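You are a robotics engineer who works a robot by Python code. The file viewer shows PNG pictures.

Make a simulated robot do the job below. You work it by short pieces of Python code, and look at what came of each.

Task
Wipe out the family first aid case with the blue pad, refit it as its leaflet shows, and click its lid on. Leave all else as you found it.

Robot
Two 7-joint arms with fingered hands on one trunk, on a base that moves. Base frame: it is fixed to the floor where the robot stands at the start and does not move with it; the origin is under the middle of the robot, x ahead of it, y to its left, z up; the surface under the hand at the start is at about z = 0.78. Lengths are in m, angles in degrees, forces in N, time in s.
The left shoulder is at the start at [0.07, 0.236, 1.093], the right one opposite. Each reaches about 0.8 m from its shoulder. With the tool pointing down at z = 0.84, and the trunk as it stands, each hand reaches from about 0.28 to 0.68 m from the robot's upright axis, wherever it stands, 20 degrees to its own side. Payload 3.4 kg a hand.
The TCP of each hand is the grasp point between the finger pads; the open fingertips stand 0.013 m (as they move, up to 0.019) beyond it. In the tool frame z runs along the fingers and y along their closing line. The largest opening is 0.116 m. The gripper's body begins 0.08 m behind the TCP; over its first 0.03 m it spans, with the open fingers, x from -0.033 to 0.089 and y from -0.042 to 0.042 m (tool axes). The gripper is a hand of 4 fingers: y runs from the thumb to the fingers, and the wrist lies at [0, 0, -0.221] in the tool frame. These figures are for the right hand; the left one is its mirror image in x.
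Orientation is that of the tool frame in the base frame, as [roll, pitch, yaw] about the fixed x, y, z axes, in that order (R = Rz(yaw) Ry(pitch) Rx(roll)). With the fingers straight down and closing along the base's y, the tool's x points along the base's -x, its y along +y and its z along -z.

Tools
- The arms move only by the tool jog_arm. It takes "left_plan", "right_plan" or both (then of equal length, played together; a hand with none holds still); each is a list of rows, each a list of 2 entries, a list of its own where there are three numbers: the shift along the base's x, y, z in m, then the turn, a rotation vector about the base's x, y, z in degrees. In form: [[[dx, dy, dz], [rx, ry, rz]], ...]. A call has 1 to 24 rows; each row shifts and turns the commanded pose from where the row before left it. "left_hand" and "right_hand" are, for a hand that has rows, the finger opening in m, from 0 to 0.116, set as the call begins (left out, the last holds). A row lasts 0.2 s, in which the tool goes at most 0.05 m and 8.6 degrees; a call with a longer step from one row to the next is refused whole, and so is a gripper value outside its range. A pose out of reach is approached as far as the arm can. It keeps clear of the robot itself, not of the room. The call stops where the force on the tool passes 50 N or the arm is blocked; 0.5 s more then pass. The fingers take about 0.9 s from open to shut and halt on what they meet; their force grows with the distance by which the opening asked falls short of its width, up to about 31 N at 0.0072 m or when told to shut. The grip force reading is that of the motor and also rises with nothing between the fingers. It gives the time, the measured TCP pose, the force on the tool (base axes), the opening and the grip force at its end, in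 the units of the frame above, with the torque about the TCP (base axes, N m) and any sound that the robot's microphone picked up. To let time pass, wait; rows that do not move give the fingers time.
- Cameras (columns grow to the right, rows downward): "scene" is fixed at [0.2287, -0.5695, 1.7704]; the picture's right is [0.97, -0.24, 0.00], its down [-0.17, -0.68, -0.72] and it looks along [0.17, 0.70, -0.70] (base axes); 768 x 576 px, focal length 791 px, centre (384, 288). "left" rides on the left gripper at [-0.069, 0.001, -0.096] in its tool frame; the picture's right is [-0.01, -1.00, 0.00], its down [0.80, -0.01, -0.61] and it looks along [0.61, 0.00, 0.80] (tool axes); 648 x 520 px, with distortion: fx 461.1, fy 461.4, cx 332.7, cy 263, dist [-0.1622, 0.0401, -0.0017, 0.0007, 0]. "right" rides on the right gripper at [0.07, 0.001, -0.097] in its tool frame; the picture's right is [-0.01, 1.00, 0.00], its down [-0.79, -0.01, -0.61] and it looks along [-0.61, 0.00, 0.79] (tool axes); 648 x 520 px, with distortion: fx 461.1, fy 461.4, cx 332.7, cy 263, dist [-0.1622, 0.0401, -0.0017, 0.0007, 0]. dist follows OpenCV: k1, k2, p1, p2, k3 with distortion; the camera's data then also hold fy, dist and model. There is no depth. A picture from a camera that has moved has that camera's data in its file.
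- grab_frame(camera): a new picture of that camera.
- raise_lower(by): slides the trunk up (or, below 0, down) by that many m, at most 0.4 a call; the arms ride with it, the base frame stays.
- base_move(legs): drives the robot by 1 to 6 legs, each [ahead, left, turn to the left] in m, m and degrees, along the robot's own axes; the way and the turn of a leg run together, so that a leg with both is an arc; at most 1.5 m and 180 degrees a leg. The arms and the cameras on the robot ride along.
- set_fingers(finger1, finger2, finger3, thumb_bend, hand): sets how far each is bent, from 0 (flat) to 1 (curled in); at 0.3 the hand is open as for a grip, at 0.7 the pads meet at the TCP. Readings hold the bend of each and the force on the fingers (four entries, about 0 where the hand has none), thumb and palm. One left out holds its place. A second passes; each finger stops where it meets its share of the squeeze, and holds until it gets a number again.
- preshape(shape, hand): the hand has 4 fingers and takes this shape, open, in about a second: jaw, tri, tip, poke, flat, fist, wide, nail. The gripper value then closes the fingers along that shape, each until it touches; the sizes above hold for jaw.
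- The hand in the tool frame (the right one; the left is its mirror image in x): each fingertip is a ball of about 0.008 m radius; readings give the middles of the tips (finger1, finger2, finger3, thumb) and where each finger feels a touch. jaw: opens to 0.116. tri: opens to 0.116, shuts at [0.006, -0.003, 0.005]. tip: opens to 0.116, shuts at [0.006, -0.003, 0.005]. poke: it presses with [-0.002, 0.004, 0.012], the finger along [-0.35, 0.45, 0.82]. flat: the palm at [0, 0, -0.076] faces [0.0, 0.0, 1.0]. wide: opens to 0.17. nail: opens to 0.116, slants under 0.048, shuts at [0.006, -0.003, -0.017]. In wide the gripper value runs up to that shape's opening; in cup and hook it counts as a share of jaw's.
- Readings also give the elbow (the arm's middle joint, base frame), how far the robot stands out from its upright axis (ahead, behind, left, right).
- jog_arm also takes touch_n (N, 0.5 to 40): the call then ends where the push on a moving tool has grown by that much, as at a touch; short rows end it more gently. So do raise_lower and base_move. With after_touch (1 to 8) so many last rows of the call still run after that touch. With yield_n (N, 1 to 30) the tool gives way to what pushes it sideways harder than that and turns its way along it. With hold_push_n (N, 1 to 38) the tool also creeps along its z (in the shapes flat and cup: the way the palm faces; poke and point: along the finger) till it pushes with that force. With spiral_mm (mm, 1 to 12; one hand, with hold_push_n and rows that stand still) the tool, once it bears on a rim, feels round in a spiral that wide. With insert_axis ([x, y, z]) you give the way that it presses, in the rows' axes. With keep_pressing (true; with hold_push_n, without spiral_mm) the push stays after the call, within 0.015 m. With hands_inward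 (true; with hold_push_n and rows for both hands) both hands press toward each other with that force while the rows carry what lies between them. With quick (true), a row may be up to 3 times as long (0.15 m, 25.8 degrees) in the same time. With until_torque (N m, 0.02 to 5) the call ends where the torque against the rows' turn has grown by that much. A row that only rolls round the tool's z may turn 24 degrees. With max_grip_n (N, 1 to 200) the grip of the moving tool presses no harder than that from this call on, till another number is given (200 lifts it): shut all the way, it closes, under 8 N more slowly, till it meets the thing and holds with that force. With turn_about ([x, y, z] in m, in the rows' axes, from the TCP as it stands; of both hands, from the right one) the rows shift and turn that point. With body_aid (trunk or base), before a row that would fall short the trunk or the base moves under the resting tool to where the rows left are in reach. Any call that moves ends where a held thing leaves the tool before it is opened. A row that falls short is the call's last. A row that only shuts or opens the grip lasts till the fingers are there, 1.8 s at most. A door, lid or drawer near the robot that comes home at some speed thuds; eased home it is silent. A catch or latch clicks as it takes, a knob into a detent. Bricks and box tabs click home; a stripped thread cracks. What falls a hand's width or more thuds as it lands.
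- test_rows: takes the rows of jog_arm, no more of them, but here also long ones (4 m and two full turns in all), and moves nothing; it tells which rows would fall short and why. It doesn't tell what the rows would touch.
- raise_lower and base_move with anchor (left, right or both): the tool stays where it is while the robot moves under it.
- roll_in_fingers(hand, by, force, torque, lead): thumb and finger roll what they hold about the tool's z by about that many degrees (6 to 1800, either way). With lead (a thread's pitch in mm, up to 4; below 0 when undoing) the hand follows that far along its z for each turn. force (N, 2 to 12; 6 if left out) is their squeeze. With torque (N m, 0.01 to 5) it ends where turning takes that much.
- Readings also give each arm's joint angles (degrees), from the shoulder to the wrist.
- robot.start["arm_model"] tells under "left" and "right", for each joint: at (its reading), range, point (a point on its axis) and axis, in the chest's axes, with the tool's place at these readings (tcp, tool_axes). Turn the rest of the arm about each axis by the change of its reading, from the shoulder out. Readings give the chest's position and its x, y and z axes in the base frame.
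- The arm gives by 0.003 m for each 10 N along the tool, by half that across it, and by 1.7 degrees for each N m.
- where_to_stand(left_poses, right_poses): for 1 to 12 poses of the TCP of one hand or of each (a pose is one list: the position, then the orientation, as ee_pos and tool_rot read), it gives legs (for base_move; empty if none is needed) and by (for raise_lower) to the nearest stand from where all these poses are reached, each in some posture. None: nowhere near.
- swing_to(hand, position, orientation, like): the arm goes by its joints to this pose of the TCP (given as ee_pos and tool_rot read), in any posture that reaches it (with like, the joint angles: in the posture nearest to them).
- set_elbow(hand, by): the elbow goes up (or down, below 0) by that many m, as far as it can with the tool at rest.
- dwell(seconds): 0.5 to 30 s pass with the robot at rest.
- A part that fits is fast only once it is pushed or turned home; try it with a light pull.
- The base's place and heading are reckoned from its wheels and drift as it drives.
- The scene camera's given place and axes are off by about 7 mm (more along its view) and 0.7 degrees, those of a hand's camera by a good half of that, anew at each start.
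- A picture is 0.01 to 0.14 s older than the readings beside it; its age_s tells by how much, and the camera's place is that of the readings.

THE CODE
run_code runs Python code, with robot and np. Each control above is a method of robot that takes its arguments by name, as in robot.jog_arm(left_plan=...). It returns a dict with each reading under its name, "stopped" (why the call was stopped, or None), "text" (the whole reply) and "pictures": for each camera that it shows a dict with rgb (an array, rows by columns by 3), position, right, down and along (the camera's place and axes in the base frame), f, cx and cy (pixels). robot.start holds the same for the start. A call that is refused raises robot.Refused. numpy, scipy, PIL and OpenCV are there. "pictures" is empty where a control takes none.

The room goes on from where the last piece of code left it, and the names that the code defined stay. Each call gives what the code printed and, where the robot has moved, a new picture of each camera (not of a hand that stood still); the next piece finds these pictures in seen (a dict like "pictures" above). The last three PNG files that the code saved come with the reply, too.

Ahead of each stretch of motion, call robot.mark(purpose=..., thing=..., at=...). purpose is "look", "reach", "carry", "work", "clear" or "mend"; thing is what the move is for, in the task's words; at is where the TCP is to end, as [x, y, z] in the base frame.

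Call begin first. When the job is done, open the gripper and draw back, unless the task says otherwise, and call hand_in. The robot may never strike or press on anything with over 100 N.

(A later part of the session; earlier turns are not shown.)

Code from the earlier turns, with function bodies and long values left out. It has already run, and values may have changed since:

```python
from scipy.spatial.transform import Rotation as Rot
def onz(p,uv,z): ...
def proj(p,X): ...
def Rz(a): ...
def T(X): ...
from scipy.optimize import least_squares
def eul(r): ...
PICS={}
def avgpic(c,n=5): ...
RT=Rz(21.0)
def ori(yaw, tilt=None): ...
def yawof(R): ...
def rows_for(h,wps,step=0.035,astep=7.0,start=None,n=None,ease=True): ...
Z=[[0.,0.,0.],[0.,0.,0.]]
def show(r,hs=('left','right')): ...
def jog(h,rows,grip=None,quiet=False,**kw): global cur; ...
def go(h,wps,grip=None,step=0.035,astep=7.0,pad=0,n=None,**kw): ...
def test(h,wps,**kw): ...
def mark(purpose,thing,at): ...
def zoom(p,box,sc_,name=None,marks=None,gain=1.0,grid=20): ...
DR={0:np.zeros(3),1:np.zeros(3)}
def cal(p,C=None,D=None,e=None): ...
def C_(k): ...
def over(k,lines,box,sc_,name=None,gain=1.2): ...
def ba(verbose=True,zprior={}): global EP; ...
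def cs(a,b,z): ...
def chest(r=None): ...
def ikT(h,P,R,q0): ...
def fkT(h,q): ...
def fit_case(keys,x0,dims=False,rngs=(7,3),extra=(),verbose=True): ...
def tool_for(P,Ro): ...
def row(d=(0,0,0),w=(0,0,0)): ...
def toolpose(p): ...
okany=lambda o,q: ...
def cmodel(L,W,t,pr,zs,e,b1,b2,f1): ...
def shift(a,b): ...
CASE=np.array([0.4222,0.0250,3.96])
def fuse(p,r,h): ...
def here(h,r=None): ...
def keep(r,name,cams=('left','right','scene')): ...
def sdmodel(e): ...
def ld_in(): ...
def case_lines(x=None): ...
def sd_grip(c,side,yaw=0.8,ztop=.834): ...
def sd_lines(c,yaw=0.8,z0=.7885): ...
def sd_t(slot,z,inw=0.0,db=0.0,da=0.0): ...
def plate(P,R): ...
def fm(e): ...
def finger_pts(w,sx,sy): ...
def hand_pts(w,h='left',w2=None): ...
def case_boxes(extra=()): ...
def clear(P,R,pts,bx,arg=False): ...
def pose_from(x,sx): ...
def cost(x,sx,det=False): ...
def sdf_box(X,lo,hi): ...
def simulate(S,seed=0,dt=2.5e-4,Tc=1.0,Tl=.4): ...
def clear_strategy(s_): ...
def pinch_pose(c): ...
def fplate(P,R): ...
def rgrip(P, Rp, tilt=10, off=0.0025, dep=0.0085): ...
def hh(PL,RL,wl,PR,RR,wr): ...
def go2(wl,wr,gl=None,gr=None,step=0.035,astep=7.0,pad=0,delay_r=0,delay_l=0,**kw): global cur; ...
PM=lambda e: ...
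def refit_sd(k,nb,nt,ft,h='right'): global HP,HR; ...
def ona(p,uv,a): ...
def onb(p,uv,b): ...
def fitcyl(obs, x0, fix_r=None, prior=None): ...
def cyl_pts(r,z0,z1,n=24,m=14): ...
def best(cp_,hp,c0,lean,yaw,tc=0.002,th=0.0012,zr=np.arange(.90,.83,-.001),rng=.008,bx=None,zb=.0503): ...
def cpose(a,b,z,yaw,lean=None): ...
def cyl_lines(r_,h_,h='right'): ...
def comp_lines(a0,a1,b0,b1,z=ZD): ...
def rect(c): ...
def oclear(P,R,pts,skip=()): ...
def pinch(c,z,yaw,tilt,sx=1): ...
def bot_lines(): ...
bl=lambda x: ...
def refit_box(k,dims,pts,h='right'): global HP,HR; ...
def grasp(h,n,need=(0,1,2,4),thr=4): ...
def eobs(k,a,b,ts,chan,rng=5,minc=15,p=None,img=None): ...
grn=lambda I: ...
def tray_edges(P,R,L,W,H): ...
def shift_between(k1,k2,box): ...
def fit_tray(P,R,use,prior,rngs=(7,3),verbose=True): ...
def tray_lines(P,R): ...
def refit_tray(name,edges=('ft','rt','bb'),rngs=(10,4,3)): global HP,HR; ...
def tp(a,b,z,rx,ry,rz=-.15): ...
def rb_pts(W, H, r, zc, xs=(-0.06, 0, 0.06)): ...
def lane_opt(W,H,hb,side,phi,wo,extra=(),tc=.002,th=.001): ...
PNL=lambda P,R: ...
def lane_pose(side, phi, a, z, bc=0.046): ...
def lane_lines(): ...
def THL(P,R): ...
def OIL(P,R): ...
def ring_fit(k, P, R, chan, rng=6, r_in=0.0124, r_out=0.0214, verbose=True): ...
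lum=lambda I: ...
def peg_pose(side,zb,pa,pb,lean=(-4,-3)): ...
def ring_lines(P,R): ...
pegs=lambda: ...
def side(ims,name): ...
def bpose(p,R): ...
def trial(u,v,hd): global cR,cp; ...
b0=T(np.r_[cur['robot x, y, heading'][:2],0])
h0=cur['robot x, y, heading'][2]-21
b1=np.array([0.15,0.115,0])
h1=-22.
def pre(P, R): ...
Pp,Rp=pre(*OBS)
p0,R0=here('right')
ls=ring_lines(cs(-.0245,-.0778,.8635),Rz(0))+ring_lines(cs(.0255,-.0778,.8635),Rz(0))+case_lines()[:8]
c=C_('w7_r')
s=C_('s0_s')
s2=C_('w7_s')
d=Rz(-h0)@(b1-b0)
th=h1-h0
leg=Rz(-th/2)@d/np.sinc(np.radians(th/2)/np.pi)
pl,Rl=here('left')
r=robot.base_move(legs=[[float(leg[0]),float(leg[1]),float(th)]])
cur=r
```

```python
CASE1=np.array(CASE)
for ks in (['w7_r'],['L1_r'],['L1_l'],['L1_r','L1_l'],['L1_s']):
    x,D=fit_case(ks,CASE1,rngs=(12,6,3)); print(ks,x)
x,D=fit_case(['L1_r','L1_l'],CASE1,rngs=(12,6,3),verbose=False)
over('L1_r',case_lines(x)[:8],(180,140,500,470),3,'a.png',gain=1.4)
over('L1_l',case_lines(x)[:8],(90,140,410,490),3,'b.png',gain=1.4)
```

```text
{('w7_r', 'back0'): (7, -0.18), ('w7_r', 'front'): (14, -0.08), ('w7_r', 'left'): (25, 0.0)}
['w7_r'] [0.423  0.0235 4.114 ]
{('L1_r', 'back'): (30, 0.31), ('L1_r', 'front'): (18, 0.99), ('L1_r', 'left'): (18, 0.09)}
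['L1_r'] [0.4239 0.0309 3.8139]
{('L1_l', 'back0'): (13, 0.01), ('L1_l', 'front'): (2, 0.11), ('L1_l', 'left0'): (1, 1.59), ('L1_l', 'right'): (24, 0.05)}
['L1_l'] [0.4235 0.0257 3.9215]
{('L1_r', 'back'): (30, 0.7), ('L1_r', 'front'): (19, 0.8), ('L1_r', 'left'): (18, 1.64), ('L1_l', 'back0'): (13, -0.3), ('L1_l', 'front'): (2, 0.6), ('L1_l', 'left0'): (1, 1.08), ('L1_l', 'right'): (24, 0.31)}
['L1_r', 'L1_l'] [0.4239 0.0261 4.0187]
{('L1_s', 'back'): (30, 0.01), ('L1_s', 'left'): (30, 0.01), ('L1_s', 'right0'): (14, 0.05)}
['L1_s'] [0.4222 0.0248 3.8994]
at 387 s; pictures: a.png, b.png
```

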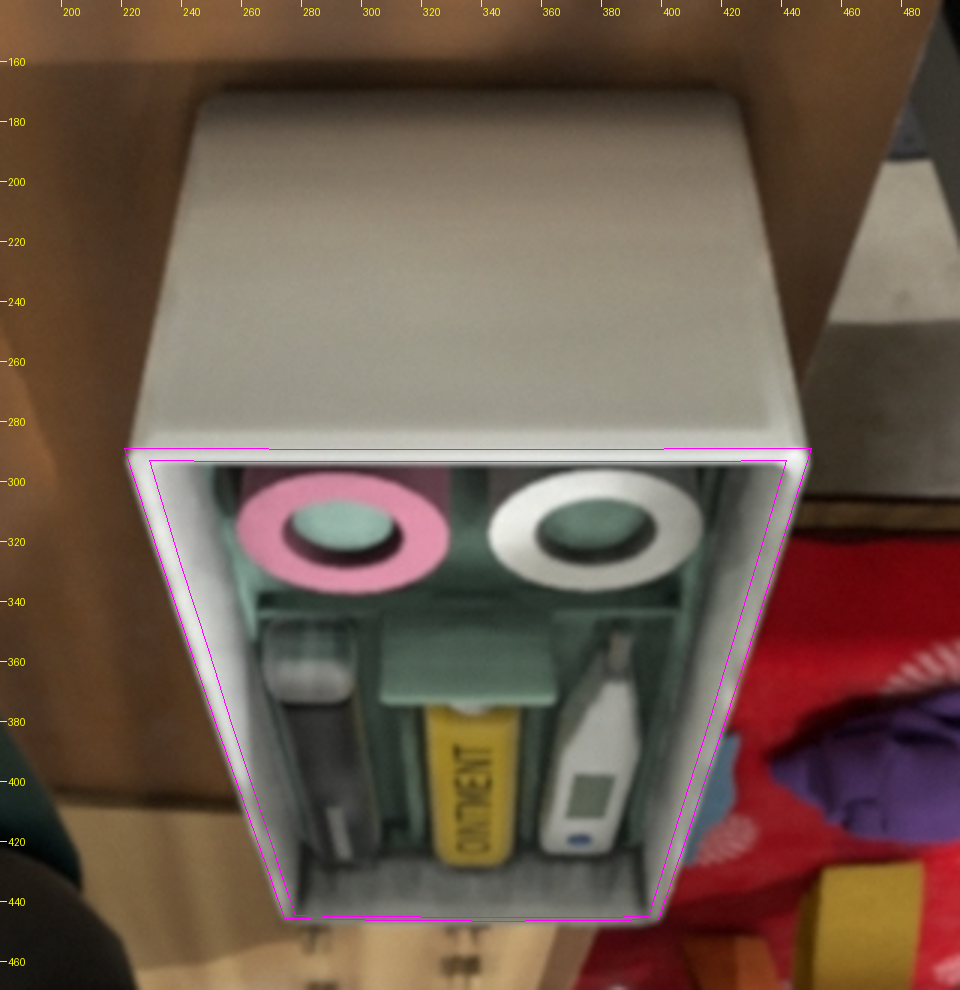

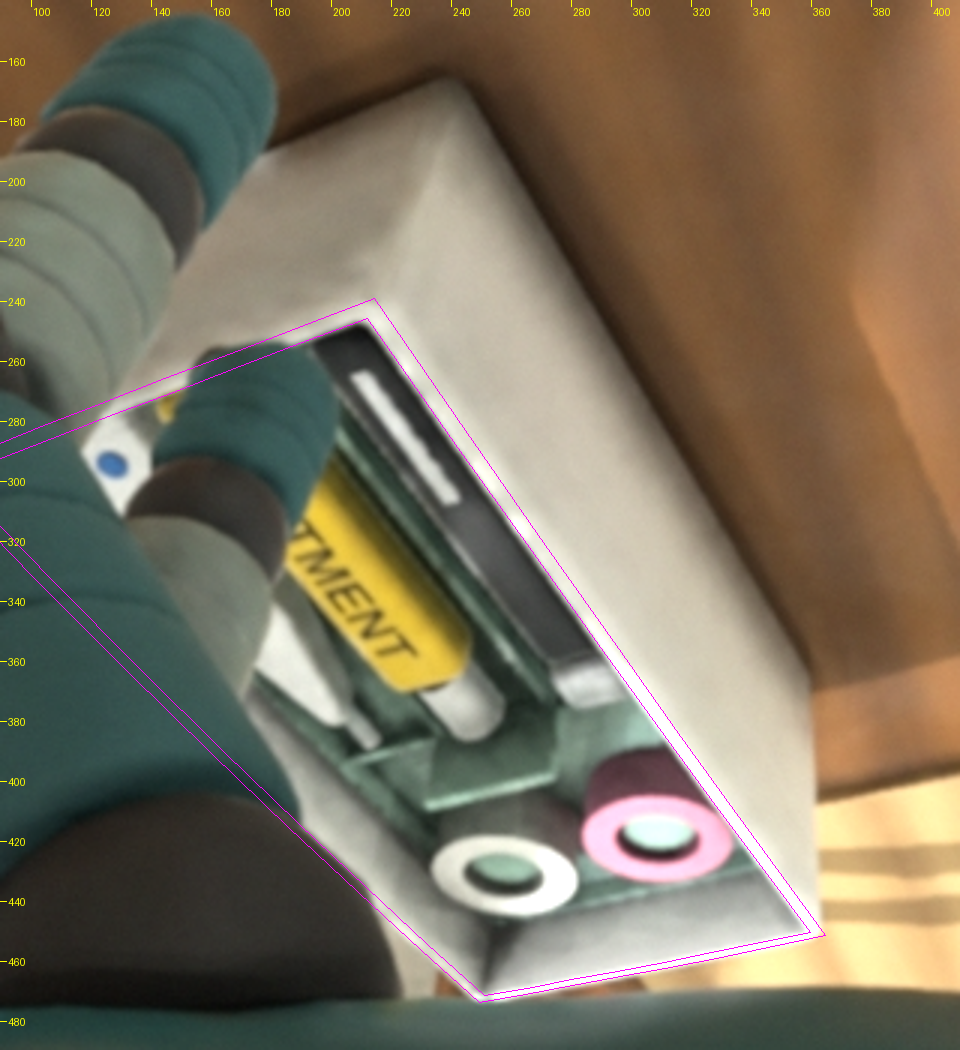

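```python
CASE=np.array([0.4239,0.0261,4.0]); QC=Rz(CASE[2])
hov=np.array([0.802,0.428,0.875])
wps=[(np.array([0.67,0.35,0.975]),ori(264)),(np.array([0.78,0.425,0.925]),ori(275)),(hov,ori(276.4))]
t=robot.test_rows(left_plan=rows_for('left',wps)+rows_for('left',[(hov+[0.004,-0.005,-0.07],ori(276.4))],start=(hov,ori(276.4))))
print(t['text'])
if 'every row is in reach' in t['text']:
    mark('reach','lid',hov)
    cur=robot.preshape(shape='jaw',hand='left')
    r=go('left',wps,grip=0.055,pad=1)
    print(T(r['left_elbow']))
    keep(r,'L2')
```

```text
every row is in reach
left fingertips at the last pose, as now bent (base frame): [[0.546, 0.677, 0.801], [0.563, 0.643, 0.8], [0.657, 0.691, 0.801], [0.64, 0.726, 0.8]]
t 391.9 stopped: None
left pos [0.8014 0.425  0.8758] yaw 276.1 z-axis [-0.0031  0.0031 -1.    ] F [-0.7  0.1  0.6] M [0.   0.03 0.01] gap 0.0548 grip 0.0 [0.0, 0.1, 0.0, 0.1, 0.1, 0.1] q [70.6, 68.4, -75.8, 65.6, -95.0, 83.7, 24.7]
  | left joints allow a turn about the tool's z of: [190.0, -140.0]
[0.504  0.4924 1.1342]
at 392 s; pictures: scene, left
```

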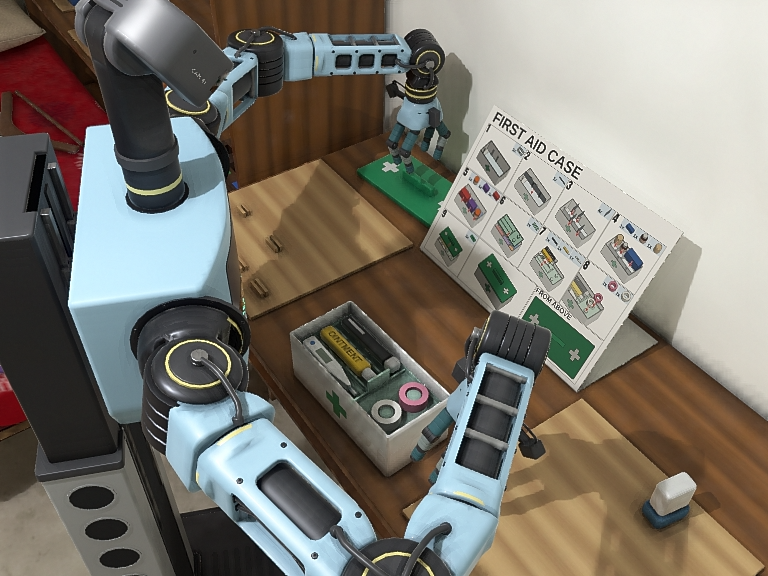

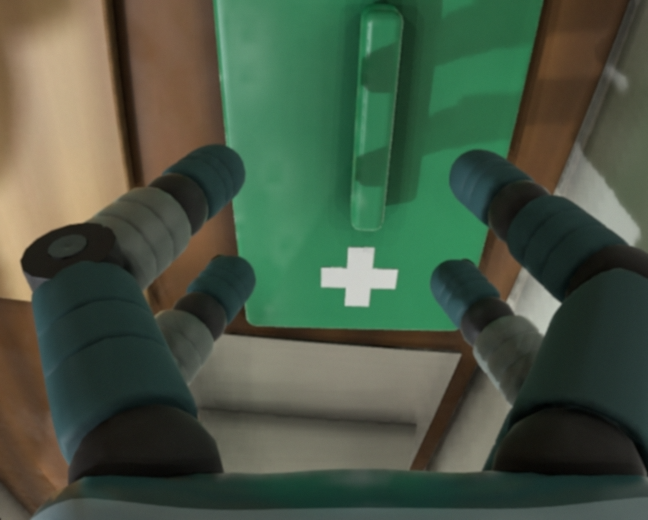

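```python
PICS['L2_l']['rgb']=avgpic('left',4)
zoom(PICS['L2_l'],(200,0,560,350),3,'a.png',gain=1.3)
zoom(PICS['L2_l'],(320,0,440,250),4.5,'b.png',gain=1.5,grid=10)
c=C_('L2_l')
for z in (0.795,0.80):
    print(z,[onz(c,uv,z).round(4).tolist() for uv in [(213,0),(246,325),(461,331),(543,0),(359,277)]])
print(onz(C_('L0_s'),(390.5,166.5),0.795))
```

```text
0.795 [[0.7461, 0.4723, 0.795], [0.7615, 0.3035, 0.795], [0.8869, 0.3148, 0.795], [0.8693, 0.4897, 0.795], [0.8208, 0.3477, 0.795]]
0.8 [[0.7472, 0.473, 0.8], [0.7623, 0.3086, 0.8], [0.8844, 0.3197, 0.8], [0.8672, 0.4899, 0.8], [0.8199, 0.3517, 0.8]]
[0.802  0.5182 0.795 ]
at 392 s; pictures: a.png, b.png
```

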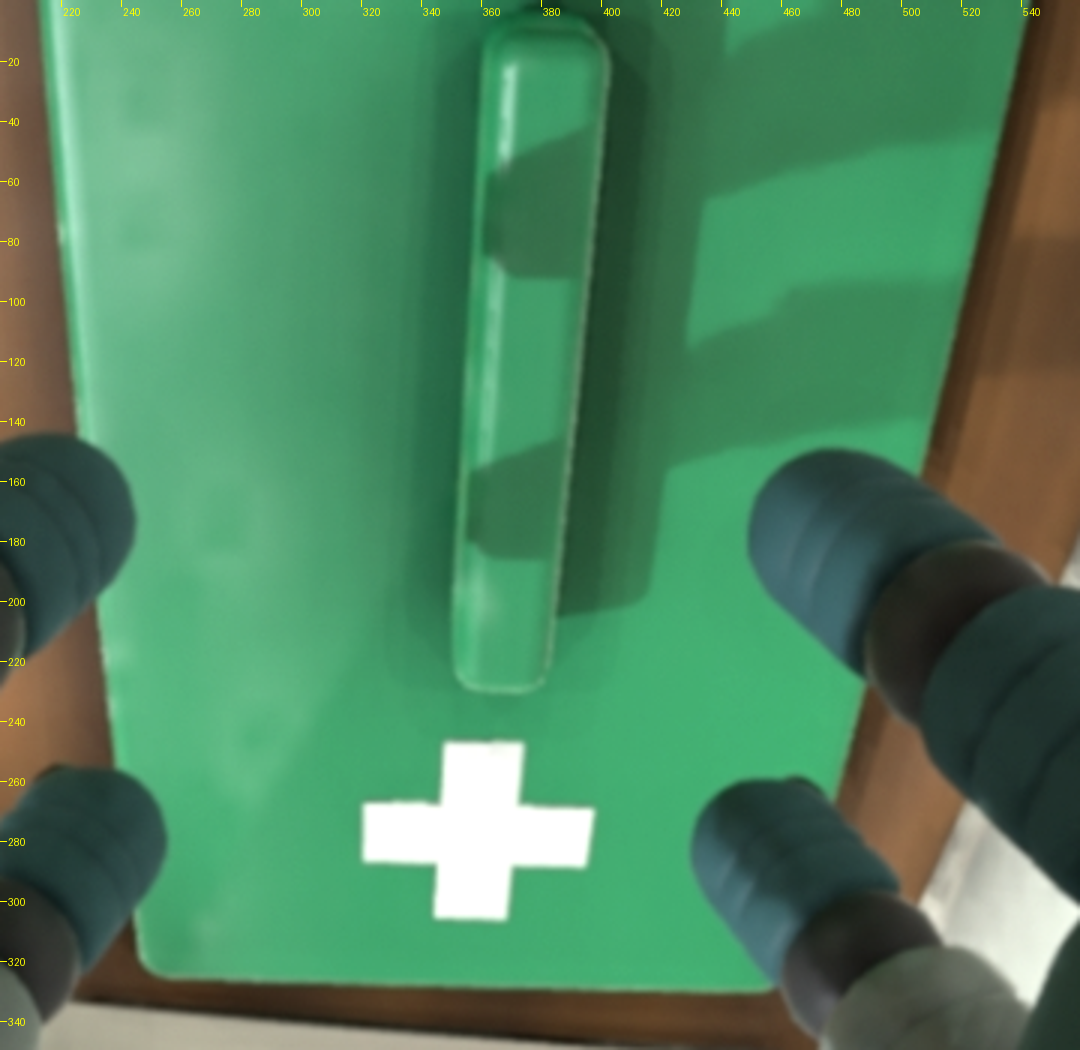

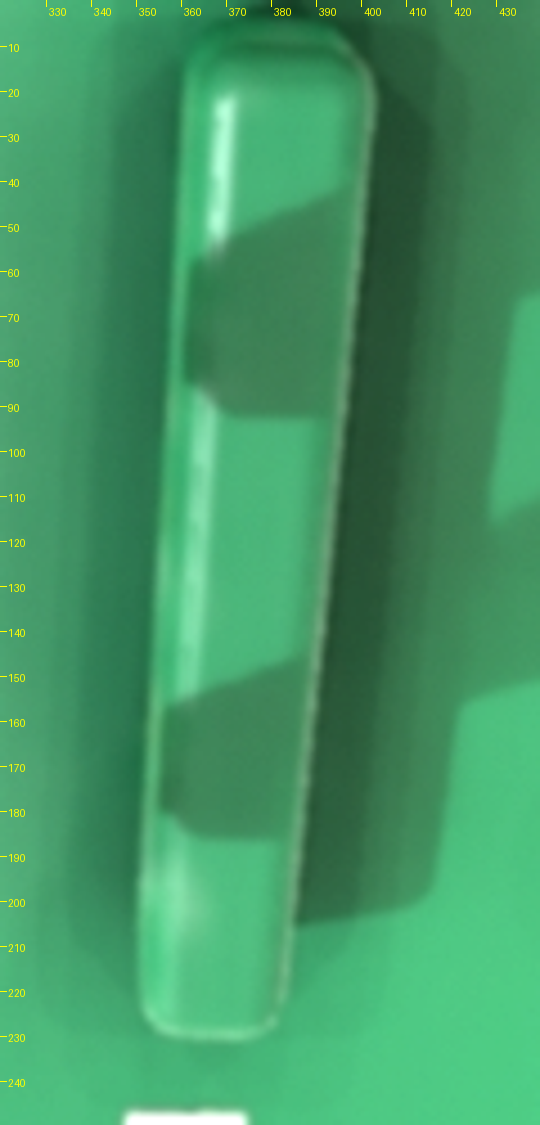

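```python
_C0=C_
def C_(k):
    p=cal(PICS[k],e=EP.get(k))
    if k.endswith('_s'): p['position']=p['position']+np.array([0.0017,0.0011,0])
    return p
def lid_edges(P,R,D):
    c=lambda a,b,z:P+R@np.array([a,b,z]); e=.008; W,L,H=D['W'],D['L'],D['H']
    return {'ft':(c(-W/2,-L/2+e,0),c(-W/2,L/2-e,0)),'fb':(c(-W/2,-L/2+e,-H),c(-W/2,L/2-e,-H)),'bt':(c(W/2,-L/2+e,0),c(W/2,L/2-e,0)),'bb':(c(W/2,-L/2+e,-H),c(W/2,L/2-e,-H)),
      'lt':(c(-W/2+e,L/2,0),c(W/2-e,L/2,0)),'lb':(c(-W/2+e,L/2,-H),c(W/2-e,L/2,-H)),'rt':(c(-W/2+e,-L/2,0),c(W/2-e,-L/2,0)),'rb':(c(-W/2+e,-L/2,-H),c(W/2-e,-L/2,-H))}
def lid_lines(P,R,D):
    c=lambda a,b,z:P+R@np.array([a,b,z]); out=[]
    for (W,L,zs) in ((D['W'],D['L'],(0,-D['H'])),(D['hw'],D['hl'],(0,D['hh']))):
        for z in zs:
            q=[c(a*W/2,b*L/2,z) for a,b in((1,1),(1,-1),(-1,-1),(-1,1),(1,1))]
            out+=[np.linspace(a,b,10) for a,b in zip(q[:-1],q[1:])]
    for s in (1,-1):
        out+=[np.array([c(-.005,s*D['cx'],0),c(.005,s*D['cx'],0)]),np.array([c(0,s*D['cx']-.005,0),c(0,s*D['cx']+.005,0)])]
    return out
LD=dict(W=.125,L=.254,H=.010,hw=.014,hl=.088,hh=.018,cx=.086)
LP=np.array([0.8125,0.435,0.796]); Ly=5.4
def cross_c(k,uv,rad):
    I=PICS[k]['rgb'].astype(float); x0,y0=int(uv[0]),int(uv[1]); sub=I[y0-rad:y0+rad+1,x0-rad:x0+rad+1,0]
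    w=np.clip((sub-np.percentile(sub,30))/(sub.max()*0.9-np.percentile(sub,30)),0,1); w[w<0.2]=0
    yy,xx=np.mgrid[-rad:rad+1,-rad:rad+1]; return np.array([x0+(w*xx).sum()/w.sum(),y0+(w*yy).sum()/w.sum()])
cs_uv=cross_c('L0_s',(390,166),11); print(cs_uv)
cl=[(347.5,247),(374.3,247.3),(344,305),(368.7,305.7),(320.5,267.3),(320.7,286.3),(397.5,269.3),(395,288.3)]
def cross_pts(D,h,w): return [(-w,-D['cx']+h,0),(w,-D['cx']+h,0),(-w,-D['cx']-h,0),(w,-D['cx']-h,0),(-h,-D['cx']+w,0),(-h,-D['cx']-w,0),(h,-D['cx']+w,0),(h,-D['cx']-w,0)]
use={'L2_l':['ft','bt','rt'],'L0_s':['lt','bt','fb']}
y=np.array([LP[0]*1e3,LP[1]*1e3,LP[2]*1e3,Ly,125,254,10,86,20,6.7])
def un(y): 
    D=dict(LD,W=y[4]*1e-3,L=y[5]*1e-3,H=y[6]*1e-3,cx=y[7]*1e-3); return y[:3]*1e-3,Rz(y[3]),D
for rng in (10,6,3):
    E=lid_edges(*un(y)); cams={k:C_(k) for k in use}
    obs=[(k,e,*o) for k,es in use.items() for e in es for o in eobs(k,*E[e],np.linspace(0,1,60),grn,rng=rng if k[-1]!='s' else max(2,rng//2),minc=25)]
    def f(y):
        P,R,D=un(y); E=lid_edges(P,R,D)
        return np.r_[[(proj(cams[k],E[e][0]+(E[e][1]-E[e][0])*t)-uv)@n for k,e,t,uv,n in obs],
            3*(proj(cams['L0_s'],P+R@[0,D['cx'],0])-cs_uv),np.concatenate([proj(cams['L2_l'],P+R@np.array(q))-(np.array(uv)-.5) for q,uv in zip(cross_pts(D,y[8]*1e-3,y[9]*1e-3),cl)]),(y[5]-y[4]-129)/0.5]
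    rr=least_squares(f,y,loss='soft_l1',f_scale=.5); y=rr.x
print(y.round(2))
st={}
for o,e in zip(obs,rr.fun): st.setdefault(o[:2],[]).append(e)
print({k:(len(v),round(float(np.median(v)),2),round(float(np.std(v)),2)) for k,v in st.items()},rr.fun[len(obs):].round(1))
LP,LR,LD=un(y)
over('L2_l',lid_lines(LP,LR,LD),(200,0,560,350),3,'a.png',gain=1.3)
over('L0_s',lid_lines(LP,LR,LD),(340,130,470,240),8,'b.png',gain=1.3)
```

```text
[389.9144 165.8625]
[812.26 433.55 793.19   5.48 125.59 253.18   9.    88.09  20.09   6.71]
{('L2_l', 'ft'): (27, 0.02, 0.22), ('L2_l', 'bt'): (23, 0.01, 0.16), ('L2_l', 'rt'): (60, 0.0, 0.04), ('L0_s', 'lt'): (60, 0.01, 0.1), ('L0_s', 'bt'): (44, -0.18, 0.29), ('L0_s', 'fb'): (42, 0.03, 0.34)} [ 0.3  2.6  0.4 -0.2  0.1  0.2  0.5  0.4 -0.3  0.3  0.6 -0.4  0.1  0.2  0.2 -0.3 -0.1  0.2 -2.8]
at 392 s; pictures: a.png, b.png
```

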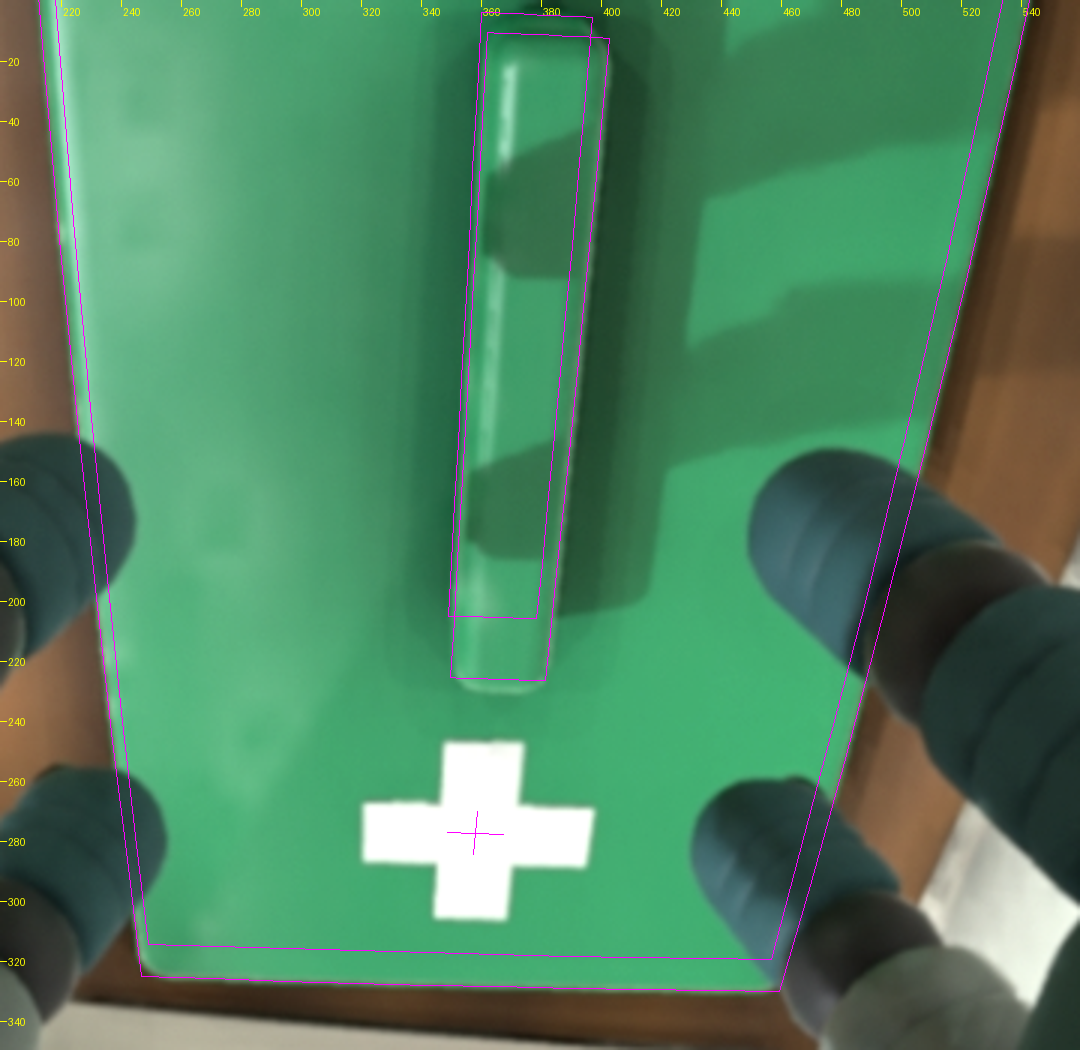

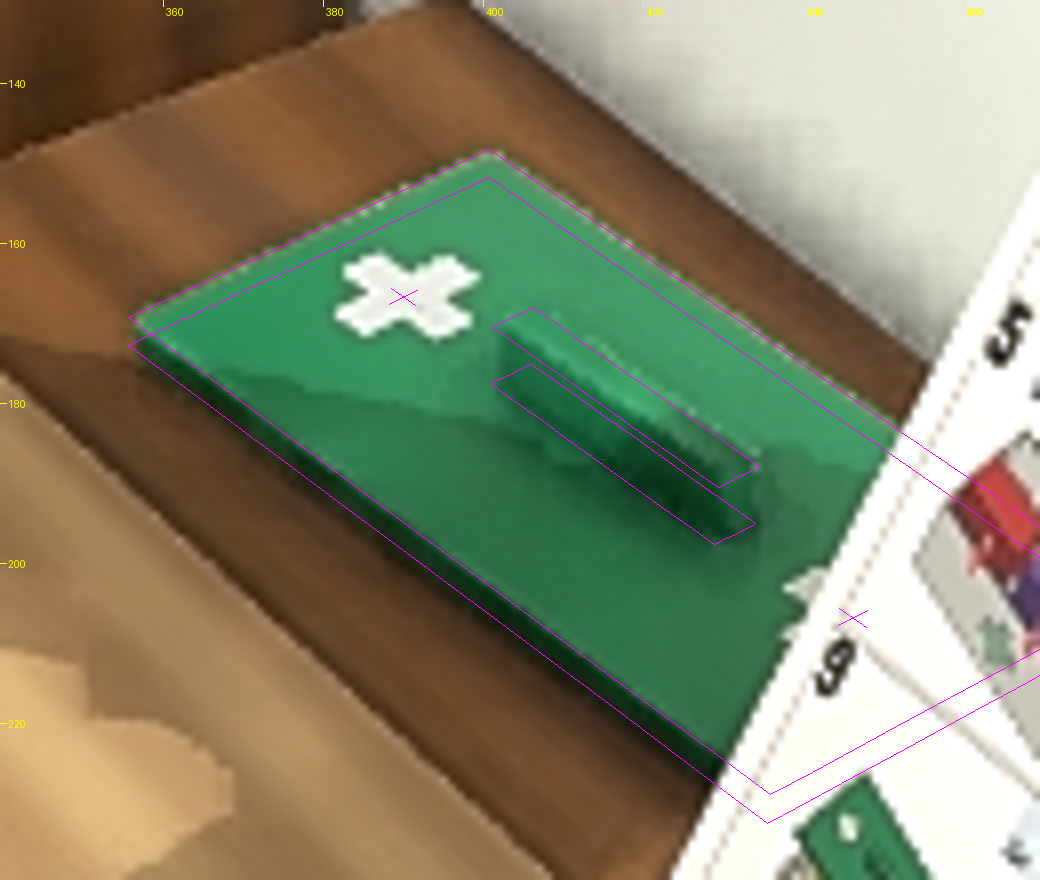

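```python
LD.update(hw=.015,hl=.090,hh=.020,H=.0098)
tg=np.array([0.8123,0.4335,0.8085]); Rg=ori(275.5)
p0,R0=here('left')
mark('reach','lid',tg)
r=go('left',[(tg+np.array([-0.001,-0.001,0.03]),Rg),(tg,Rg)],grip=0.036,step=0.014,pad=1)
keep(r,'L3')
over('L3_l',lid_lines(LP,LR,LD),(60,0,620,470),1.8,'a.png',gain=1.2)
```

```text
t 393.4 stopped: None
left pos [0.8128 0.4355 0.8074] yaw 275.7 z-axis [-0.0015 -0.0046 -1.    ] F [-0.7  0.3  0.4] M [ 0.02 -0.04 -0.03] gap 0.0356 grip 0.1 [0.0, 0.1, 0.0, 0.0, 0.0, 0.0] q [64.5, 61.3, -76.6, 52.1, -93.6, 75.4, 17.4]
  | left joints allow a turn about the tool's z of: [190.0, -150.0]
at 393 s; pictures: scene, left, a.png
```

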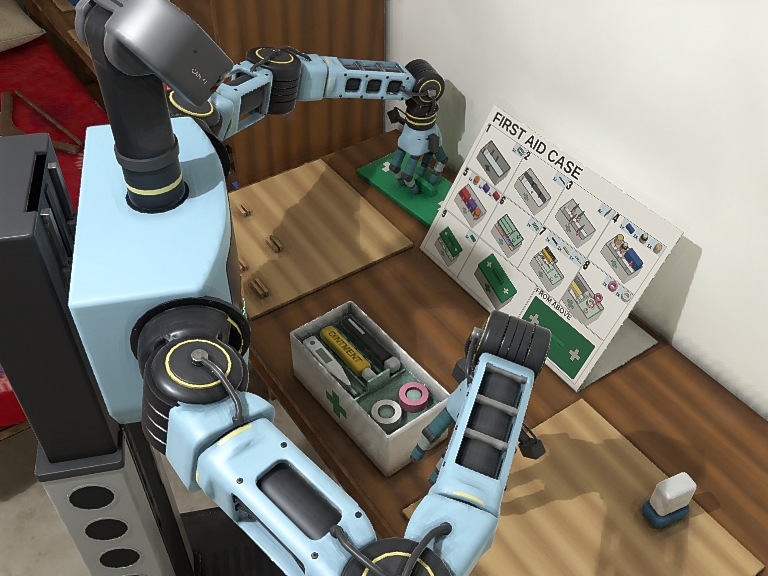

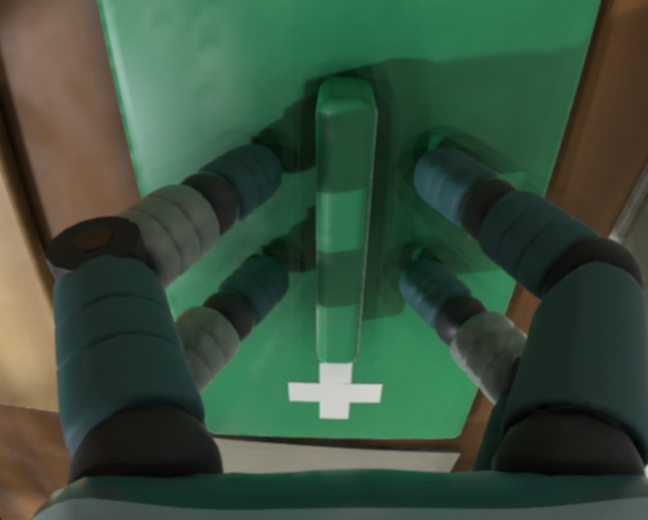

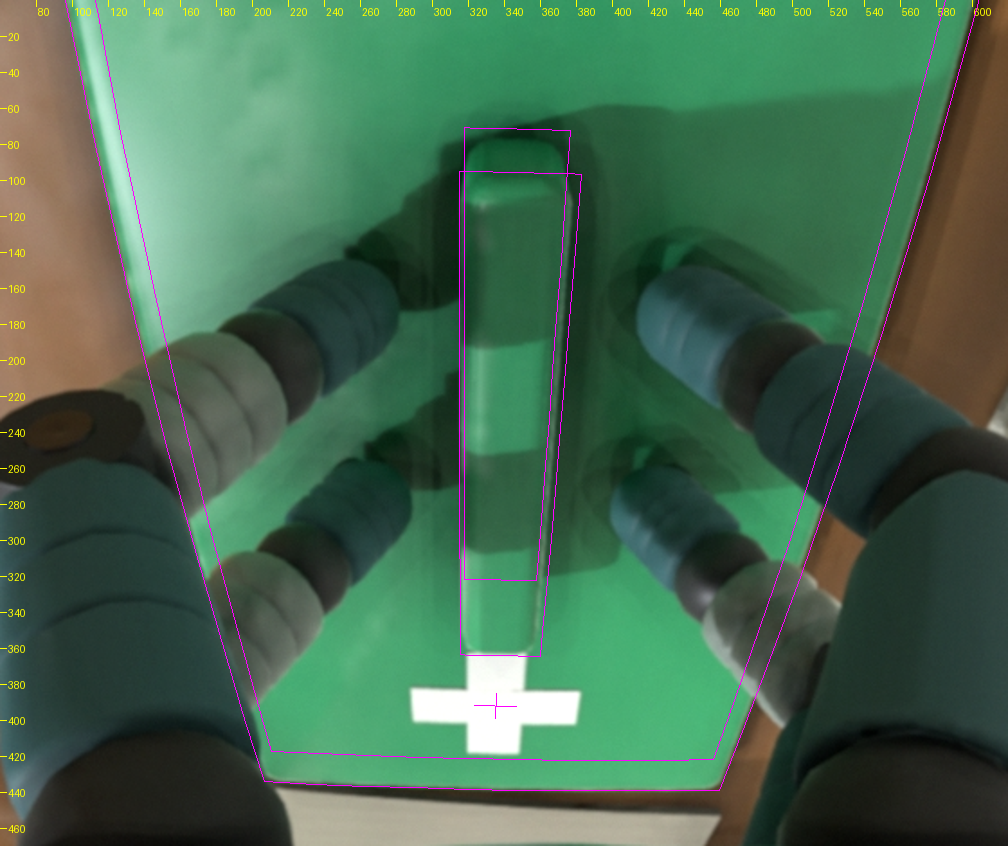

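```python
r=jog('left',[row([-0.0004,-0.0015,0.0004]),Z,Z],grip=0.0,max_grip_n=200)
ff=r['left_finger forces']
if min(ff[0],ff[1],ff[2],ff[4])<8: r=jog('left',[Z]*3)
keep(r,'L4')
print(r['left_fingertips'])
over('L4_l',lid_lines(LP,LR,LD),(60,0,620,470),1.8,'a.png',gain=1.2)
```

```text
t 394.6 stopped: None
left pos [0.8129 0.4346 0.8082] yaw 275.7 z-axis [-0.0002 -0.0035 -1.    ] F [0.  1.2 1.1] M [-0.03  0.01  0.  ] gap 0.0089 grip 4.3 [0.8, 1.6, 1.0, 0.1, 1.7, 0.0] q [64.6, 61.5, -76.6, 52.8, -93.7, 75.5, 18.0]
  | left joints allow a turn about the tool's z of: [190.0, -150.0]
t 395.4 stopped: None
left pos [0.812  0.4337 0.8079] yaw 275.7 z-axis [-0.0019 -0.0053 -1.    ] F [ 0.3 -0.  -0.2] M [-0.06  0.04 -0.03] gap 0.0107 grip 31.2 [28.1, 28.8, 27.9, 0.0, 28.9, 0.0] q [64.5, 61.5, -76.6, 52.8, -93.6, 75.4, 17.9]
  | left joints allow a turn about the tool's z of: [190.0, -150.0]
[[-0.018, 0.0129, 0.0041], [0.0182, 0.0121, 0.0048], [0.0186, -0.0111, 0.0046], [-0.0194, -0.01, 0.003]]
at 395 s; pictures: scene, left, a.png
```

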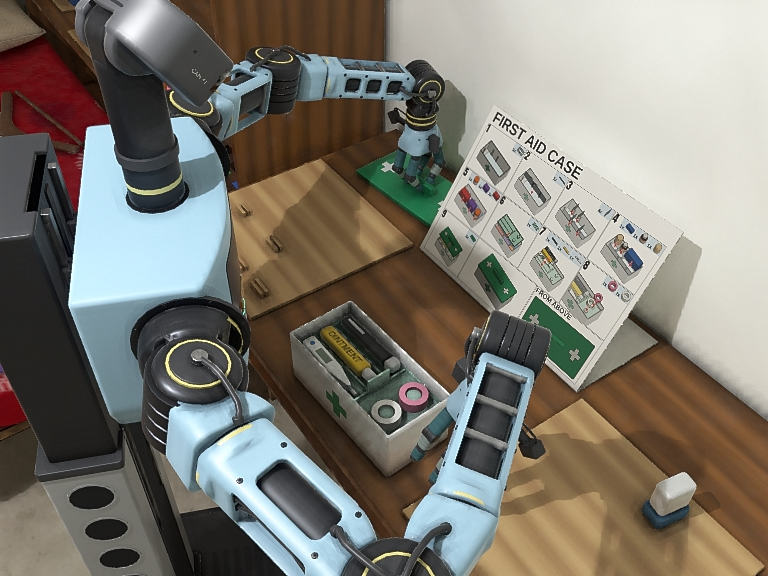

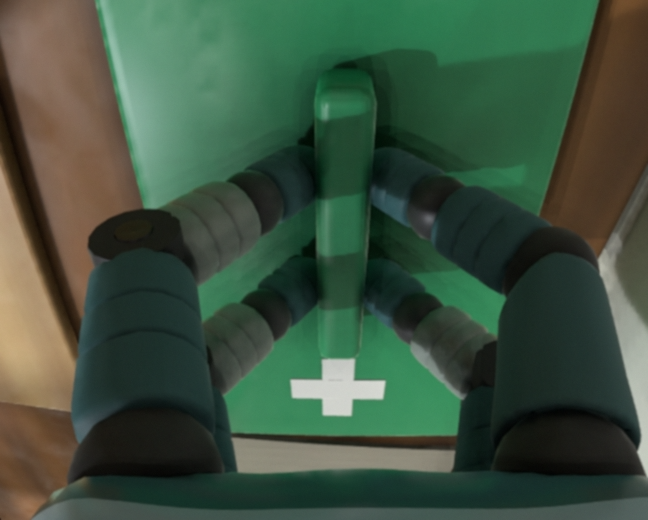

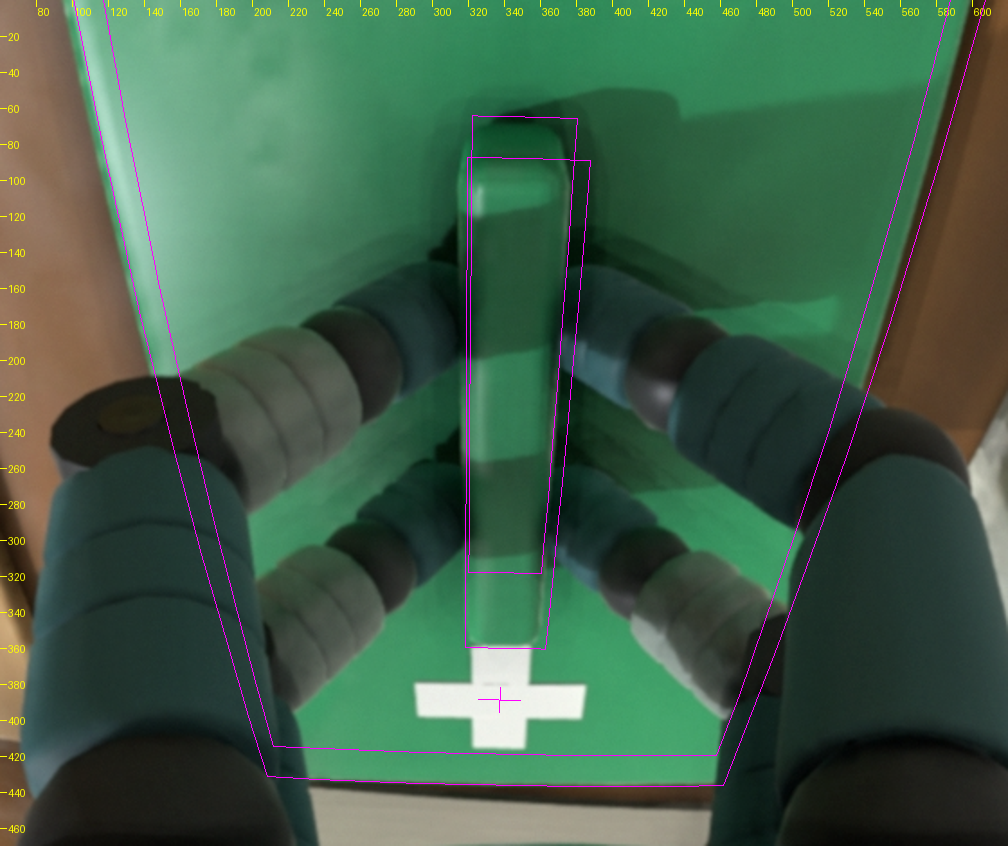

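```python
def fit_lid(P,R,use,prior,rngs=(8,4,3),D=None,cross=None,verbose=True):
    D=D or LD
    for rng in rngs:
        E=lid_edges(P,R,D); cams={k:C_(k) for k in use}
        obs=[(k,e,*o) for k,es in use.items() for e in es for o in eobs(k,*E[e],np.linspace(0,1,80),grn,rng=rng if k[-1]!='s' else max(2,rng//2),minc=25)]
        un=lambda y:(P+y[:3]*1e-3,Rot.from_rotvec(np.radians(y[3:6])).as_matrix()@R)
        def fun(y):
            PP,RR=un(y); E=lid_edges(PP,RR,D)
            return np.r_[[(proj(cams[k],E[e][0]+(E[e][1]-E[e][0])*t)-uv)@n for k,e,t,uv,n in obs],y/prior]
        rr=least_squares(fun,np.zeros(6),loss='soft_l1',f_scale=.5); P,R=un(rr.x)
    st={}
    for o,e in zip(obs,rr.fun): st.setdefault(o[:2],[]).append(e)
    if verbose: print({k:(len(v),round(float(np.median(v)),2),round(float(np.std(v)),2)) for k,v in st.items()})
    return P,R
P4,R4=fit_lid(LP,LR,{'L4_l':['ft','bt','rt']},np.array([5,5,1,.1,.1,2]))
print(P4,Rot.from_matrix(R4).as_rotvec(degrees=True))
q=PICS['L4_l']; pg,Rg=T(q['ee']),RT.T@eul(q['rot'])
HP=Rg.T@(P4-pg); HR=Rg.T@R4; print(HP)
hovP,hovR=tool_for(cs(0,0,0.880+0.016+LD['H']),QC); print(hovP,yawof(hovR),hovR[:,2])
p0,R0=here('left')
wps=[(p0+np.array([-0.003,0.004,0.035]),R0),(np.array([0.72,0.432,0.905]),R0),(np.array([0.615,0.345,0.94]),ori(272)),(np.array([0.50,0.15,0.95]),hovR),(hovP+np.array([0.006,0.012,0.018]),hovR),(hovP,hovR)]
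rows=rows_for('left',wps); print(len(rows))
test('left',wps)
q=cur['left_joint angles']; P_=p0.copy()
for rw in rows:
    P_=P_+T(rw[0]); q,e=ikT('left',P_,hovR,q); print(P_.round(3),fkT('left',q)[2][3].round(2),np.round(q))
s=C_('L4_s'); o=s['position']
for uv in [(238,187),(225,100),(213,20)]:
    d=onz(s,uv,0.5)-o; print(uv,[(o+d*(v-o[1])/d[1]).round(2).tolist() for v in (0.65,0.75)])
```

```text
{('L4_l', 'ft'): (21, 0.0, 0.12), ('L4_l', 'bt'): (22, -0.01, 0.51), ('L4_l', 'rt'): (78, -0.0, 0.12)}
[0.8112 0.433  0.7926] [ 0.0675 -0.0683  6.1738]
[0.0006 0.0008 0.0153]
[0.4247 0.0268 0.9211] 273.55628202845753 [-0.0033 -0.0064 -1.    ]
20
20 every row is in reach
left fingertips at the last pose, as now bent (base frame): [[0.367, 0.19, 0.917], [0.384, 0.156, 0.917], [0.405, 0.165, 0.917], [0.388, 0.2, 0.918]]
[0.81  0.437 0.835] [0.52 0.47 1.13] [ 71.  64. -84.  54. -90.  77.  16.]
[0.802 0.438 0.857] [0.51 0.49 1.14] [ 74.  67. -84.  60. -90.  79.  18.]
[0.779 0.436 0.876] [0.49 0.51 1.15] [ 74.  74. -82.  71. -91.  81.  23.]
[0.746 0.434 0.893] [0.46 0.53 1.15] [ 69.  81. -76.  84. -92.  83.  28.]
[0.716 0.431 0.907] [0.44 0.55 1.16] [ 55.  88. -62.  94. -91.  84.  31.]
[0.688 0.419 0.918] [0.43 0.54 1.25] [ -5. 108. -14. 103. -75.  68.  34.]
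[0.66  0.395 0.929] [0.42 0.54 1.25] [  5. 109. -21. 112. -76.  69.  40.]
[0.633 0.366 0.937] [0.41 0.55 1.26] [  9. 110. -22. 120. -77.  69.  48.]
[0.609 0.338 0.941] [0.41 0.55 1.26] [  9. 111. -20. 127. -79.  70.  55.]
[0.588 0.308 0.944] [0.42 0.54 1.26] [  4. 110. -13. 132. -79.  70.  63.]
[0.568 0.276 0.946] [0.43 0.53 1.27] [ -7. 111.   0. 136. -80.  70.  71.]
[0.55  0.242 0.948] [0.45 0.51 1.28] [-20. 115.  15. 138. -78.  68.  79.]
[0.532 0.209 0.949] [0.48 0.48 1.29] [-30. 121.  27. 140. -77.  65.  87.]
[0.515 0.176 0.95 ] [0.5  0.45 1.3 ] [-38. 128.  37. 140. -75.  63.  95.]
[0.497 0.146 0.95 ] [0.51 0.42 1.3 ] [-44. 134.  45. 139. -74.  62. 102.]
[0.478 0.116 0.949] [0.53 0.39 1.3 ] [-50. 140.  53. 138. -74.  62. 109.]
[0.46  0.087 0.947] [0.54 0.35 1.3 ] [-55. 147.  59. 135. -75.  63. 116.]
[0.444 0.061 0.944] [0.56 0.34 1.26] [-66. 147.  69. 134. -80.  69. 121.]
[0.432 0.041 0.94 ] [0.56 0.34 1.26] [-66. 147.  69. 135. -81.  65. 122.]
[0.425 0.027 0.921] [0.56 0.34 1.26] [-66. 147.  65. 135. -84.  60. 123.]
(238, 187) [[0.51, 0.65, 0.78], [0.55, 0.75, 0.7]]
(225, 100) [[0.51, 0.65, 0.98], [0.55, 0.75, 0.92]]
(213, 20) [[0.51, 0.65, 1.14], [0.55, 0.75, 1.09]]
at 395 s; pictures: scene
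```

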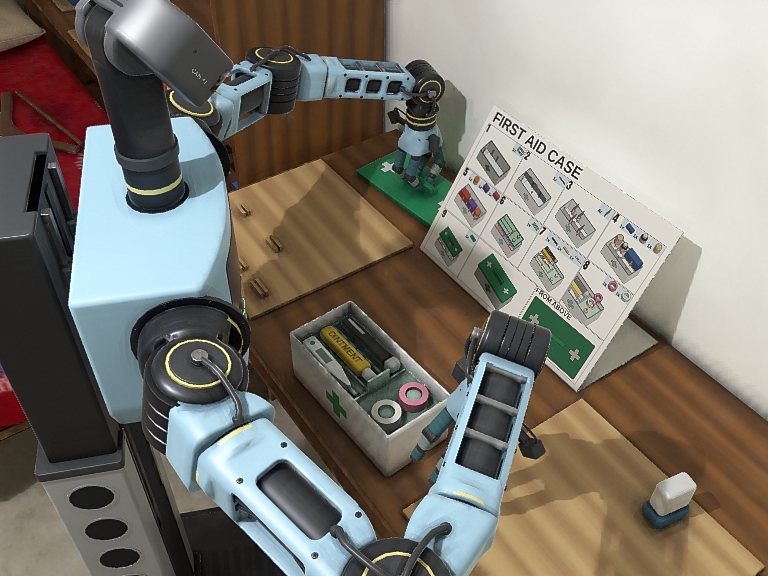

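```python
d=onz(s,(494,106),0.5)-o; TL=o+d*(0.283-o[1])/d[1]; BL=onz(s,(420,248),0.783); print(TL,BL)
wps=[(p0+np.array([-0.003,0.004,0.035]),R0),(np.array([0.725,0.430,0.905]),ori(274)),(np.array([0.63,0.335,0.94]),ori(272)),(np.array([0.515,0.15,0.95]),hovR),(hovP+np.array([0.008,0.012,0.018]),hovR),(hovP,hovR)]
rows=rows_for('left',wps)
P_,R_=p0.copy(),R0.copy(); mn=[]
LE=np.linspace(BL,TL,60)
for rw in rows:
    for j in range(4):
        P_=P_+T(rw[0])/4; R_=Rot.from_rotvec(np.radians(T(rw[1]))/4).as_matrix()@R_
        Pl,Rl=P_+R_@HP,R_@HR
        pts=np.concatenate(lid_lines(Pl,Rl,LD)[:8])
        dd=[np.hypot(np.linalg.norm((x-LE)[:,[0,2]],axis=1).min(),max(0,x[1]-0.283)) for x in pts]
        mn.append(min(dd))
print(np.round(mn[:48],3))
t=robot.test_rows(left_plan=rows+[row([0,0,-0.04])]); print(len(rows),t['text'])
if min(mn)>0.018 and 'every row is in reach' in t['text']:
    mark('carry','lid',hovP)
    r=jog('left',rows+[Z])
    print(T(r['left_elbow']))
    keep(r,'L5')
```

```text
[0.858  0.283  1.0427] [0.7103 0.2819 0.783 ]
[0.041 0.038 0.035 0.033 0.029 0.026 0.024 0.022 0.021 0.022 0.022 0.023 0.023 0.024 0.023 0.023 0.023 0.022 0.021 0.02  0.016 0.011 0.01  0.016
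 0.024 0.031 0.038 0.045 0.051 0.058 0.064 0.071 0.076 0.082 0.087 0.092 0.097 0.102 0.107 0.112 0.116 0.121 0.125 0.13  0.134 0.138 0.143 0.147]
19 every row is in reach
left fingertips at the last pose, as now bent (base frame): [[0.367, 0.19, 0.877], [0.384, 0.156, 0.877], [0.405, 0.165, 0.877], [0.388, 0.2, 0.878]]
at 395 s; pictures: scene
```

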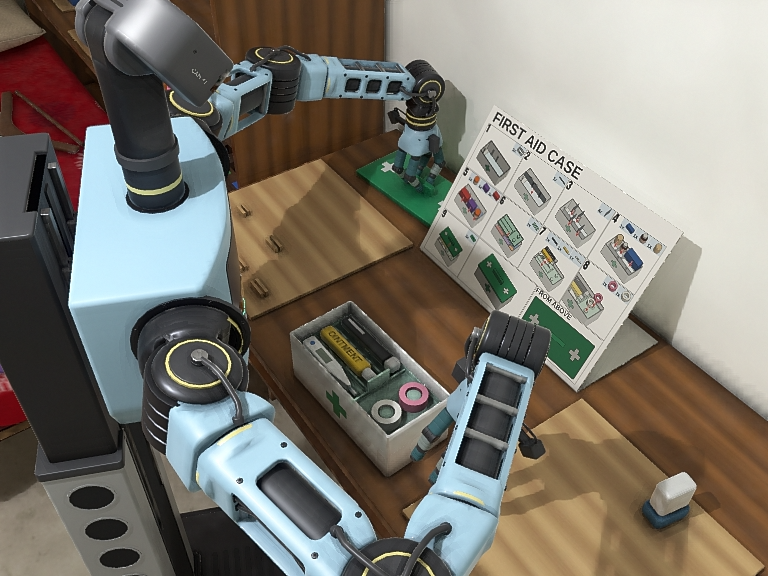

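```python
wps=[(p0+np.array([-0.004,0.009,0.035]),R0),(np.array([0.705,0.440,0.91]),ori(274)),(np.array([0.62,0.345,0.945]),ori(273)),(np.array([0.512,0.15,0.95]),hovR),(hovP+np.array([0.008,0.012,0.018]),hovR),(hovP,hovR)]
rows=rows_for('left',wps)
P_,R_=p0.copy(),R0.copy(); mn=[]
for rw in rows:
    for j in range(4):
        P_=P_+T(rw[0])/4; R_=Rot.from_rotvec(np.radians(T(rw[1]))/4).as_matrix()@R_
        pts=np.concatenate(lid_lines(P_+R_@HP,R_@HR,LD)[:8])
        mn.append(min(np.hypot(np.linalg.norm((x-LE)[:,[0,2]],axis=1).min(),max(0,x[1]-0.283)) for x in pts))
print(np.round(mn[:36],3))
t=robot.test_rows(left_plan=rows+[row([0,0,-0.04])]); print(len(rows),t['text'])
if min(mn)>0.022 and 'every row is in reach' in t['text']:
    mark('carry','lid',hovP)
    r=jog('left',rows+[Z])
    print(T(r['left_elbow']))
    keep(r,'L5')
```

```text
[0.042 0.039 0.037 0.036 0.033 0.031 0.029 0.028 0.027 0.027 0.028 0.029 0.029 0.03  0.031 0.032 0.033 0.033 0.034 0.034 0.033 0.031 0.03  0.031
 0.03  0.032 0.036 0.042 0.049 0.055 0.061 0.068 0.073 0.078 0.084 0.089]
20 every row is in reach
left fingertips at the last pose, as now bent (base frame): [[0.367, 0.19, 0.877], [0.384, 0.156, 0.877], [0.405, 0.165, 0.877], [0.388, 0.2, 0.878]]
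t 398.1 stopped: stopped in row 12 (left hand): the held thing left the tool; the commanded pose is now the measured one
left pos [0.6094 0.3282 0.9459] yaw 273.2 z-axis [ 0.0125  0.0035 -0.9999] F [ 0.3  1.1 -0.1] M [-0.04 -0.03 -0.01] gap 0.0 grip 13.1 [0.0, 0.0, 0.1, 0.1, 0.0, 0.0] q [65.5, 94.2, -66.5, 128.3, -90.0, 87.9, 59.7]
  | left joints allow a turn about the tool's z of: [230.0, -110.0]
  | heard: thud
  | stopped in row 12 (left hand): the held thing left the tool; the commanded pose is now the measured one
[0.4142 0.5661 1.1777]
at 398 s; pictures: scene, left
```

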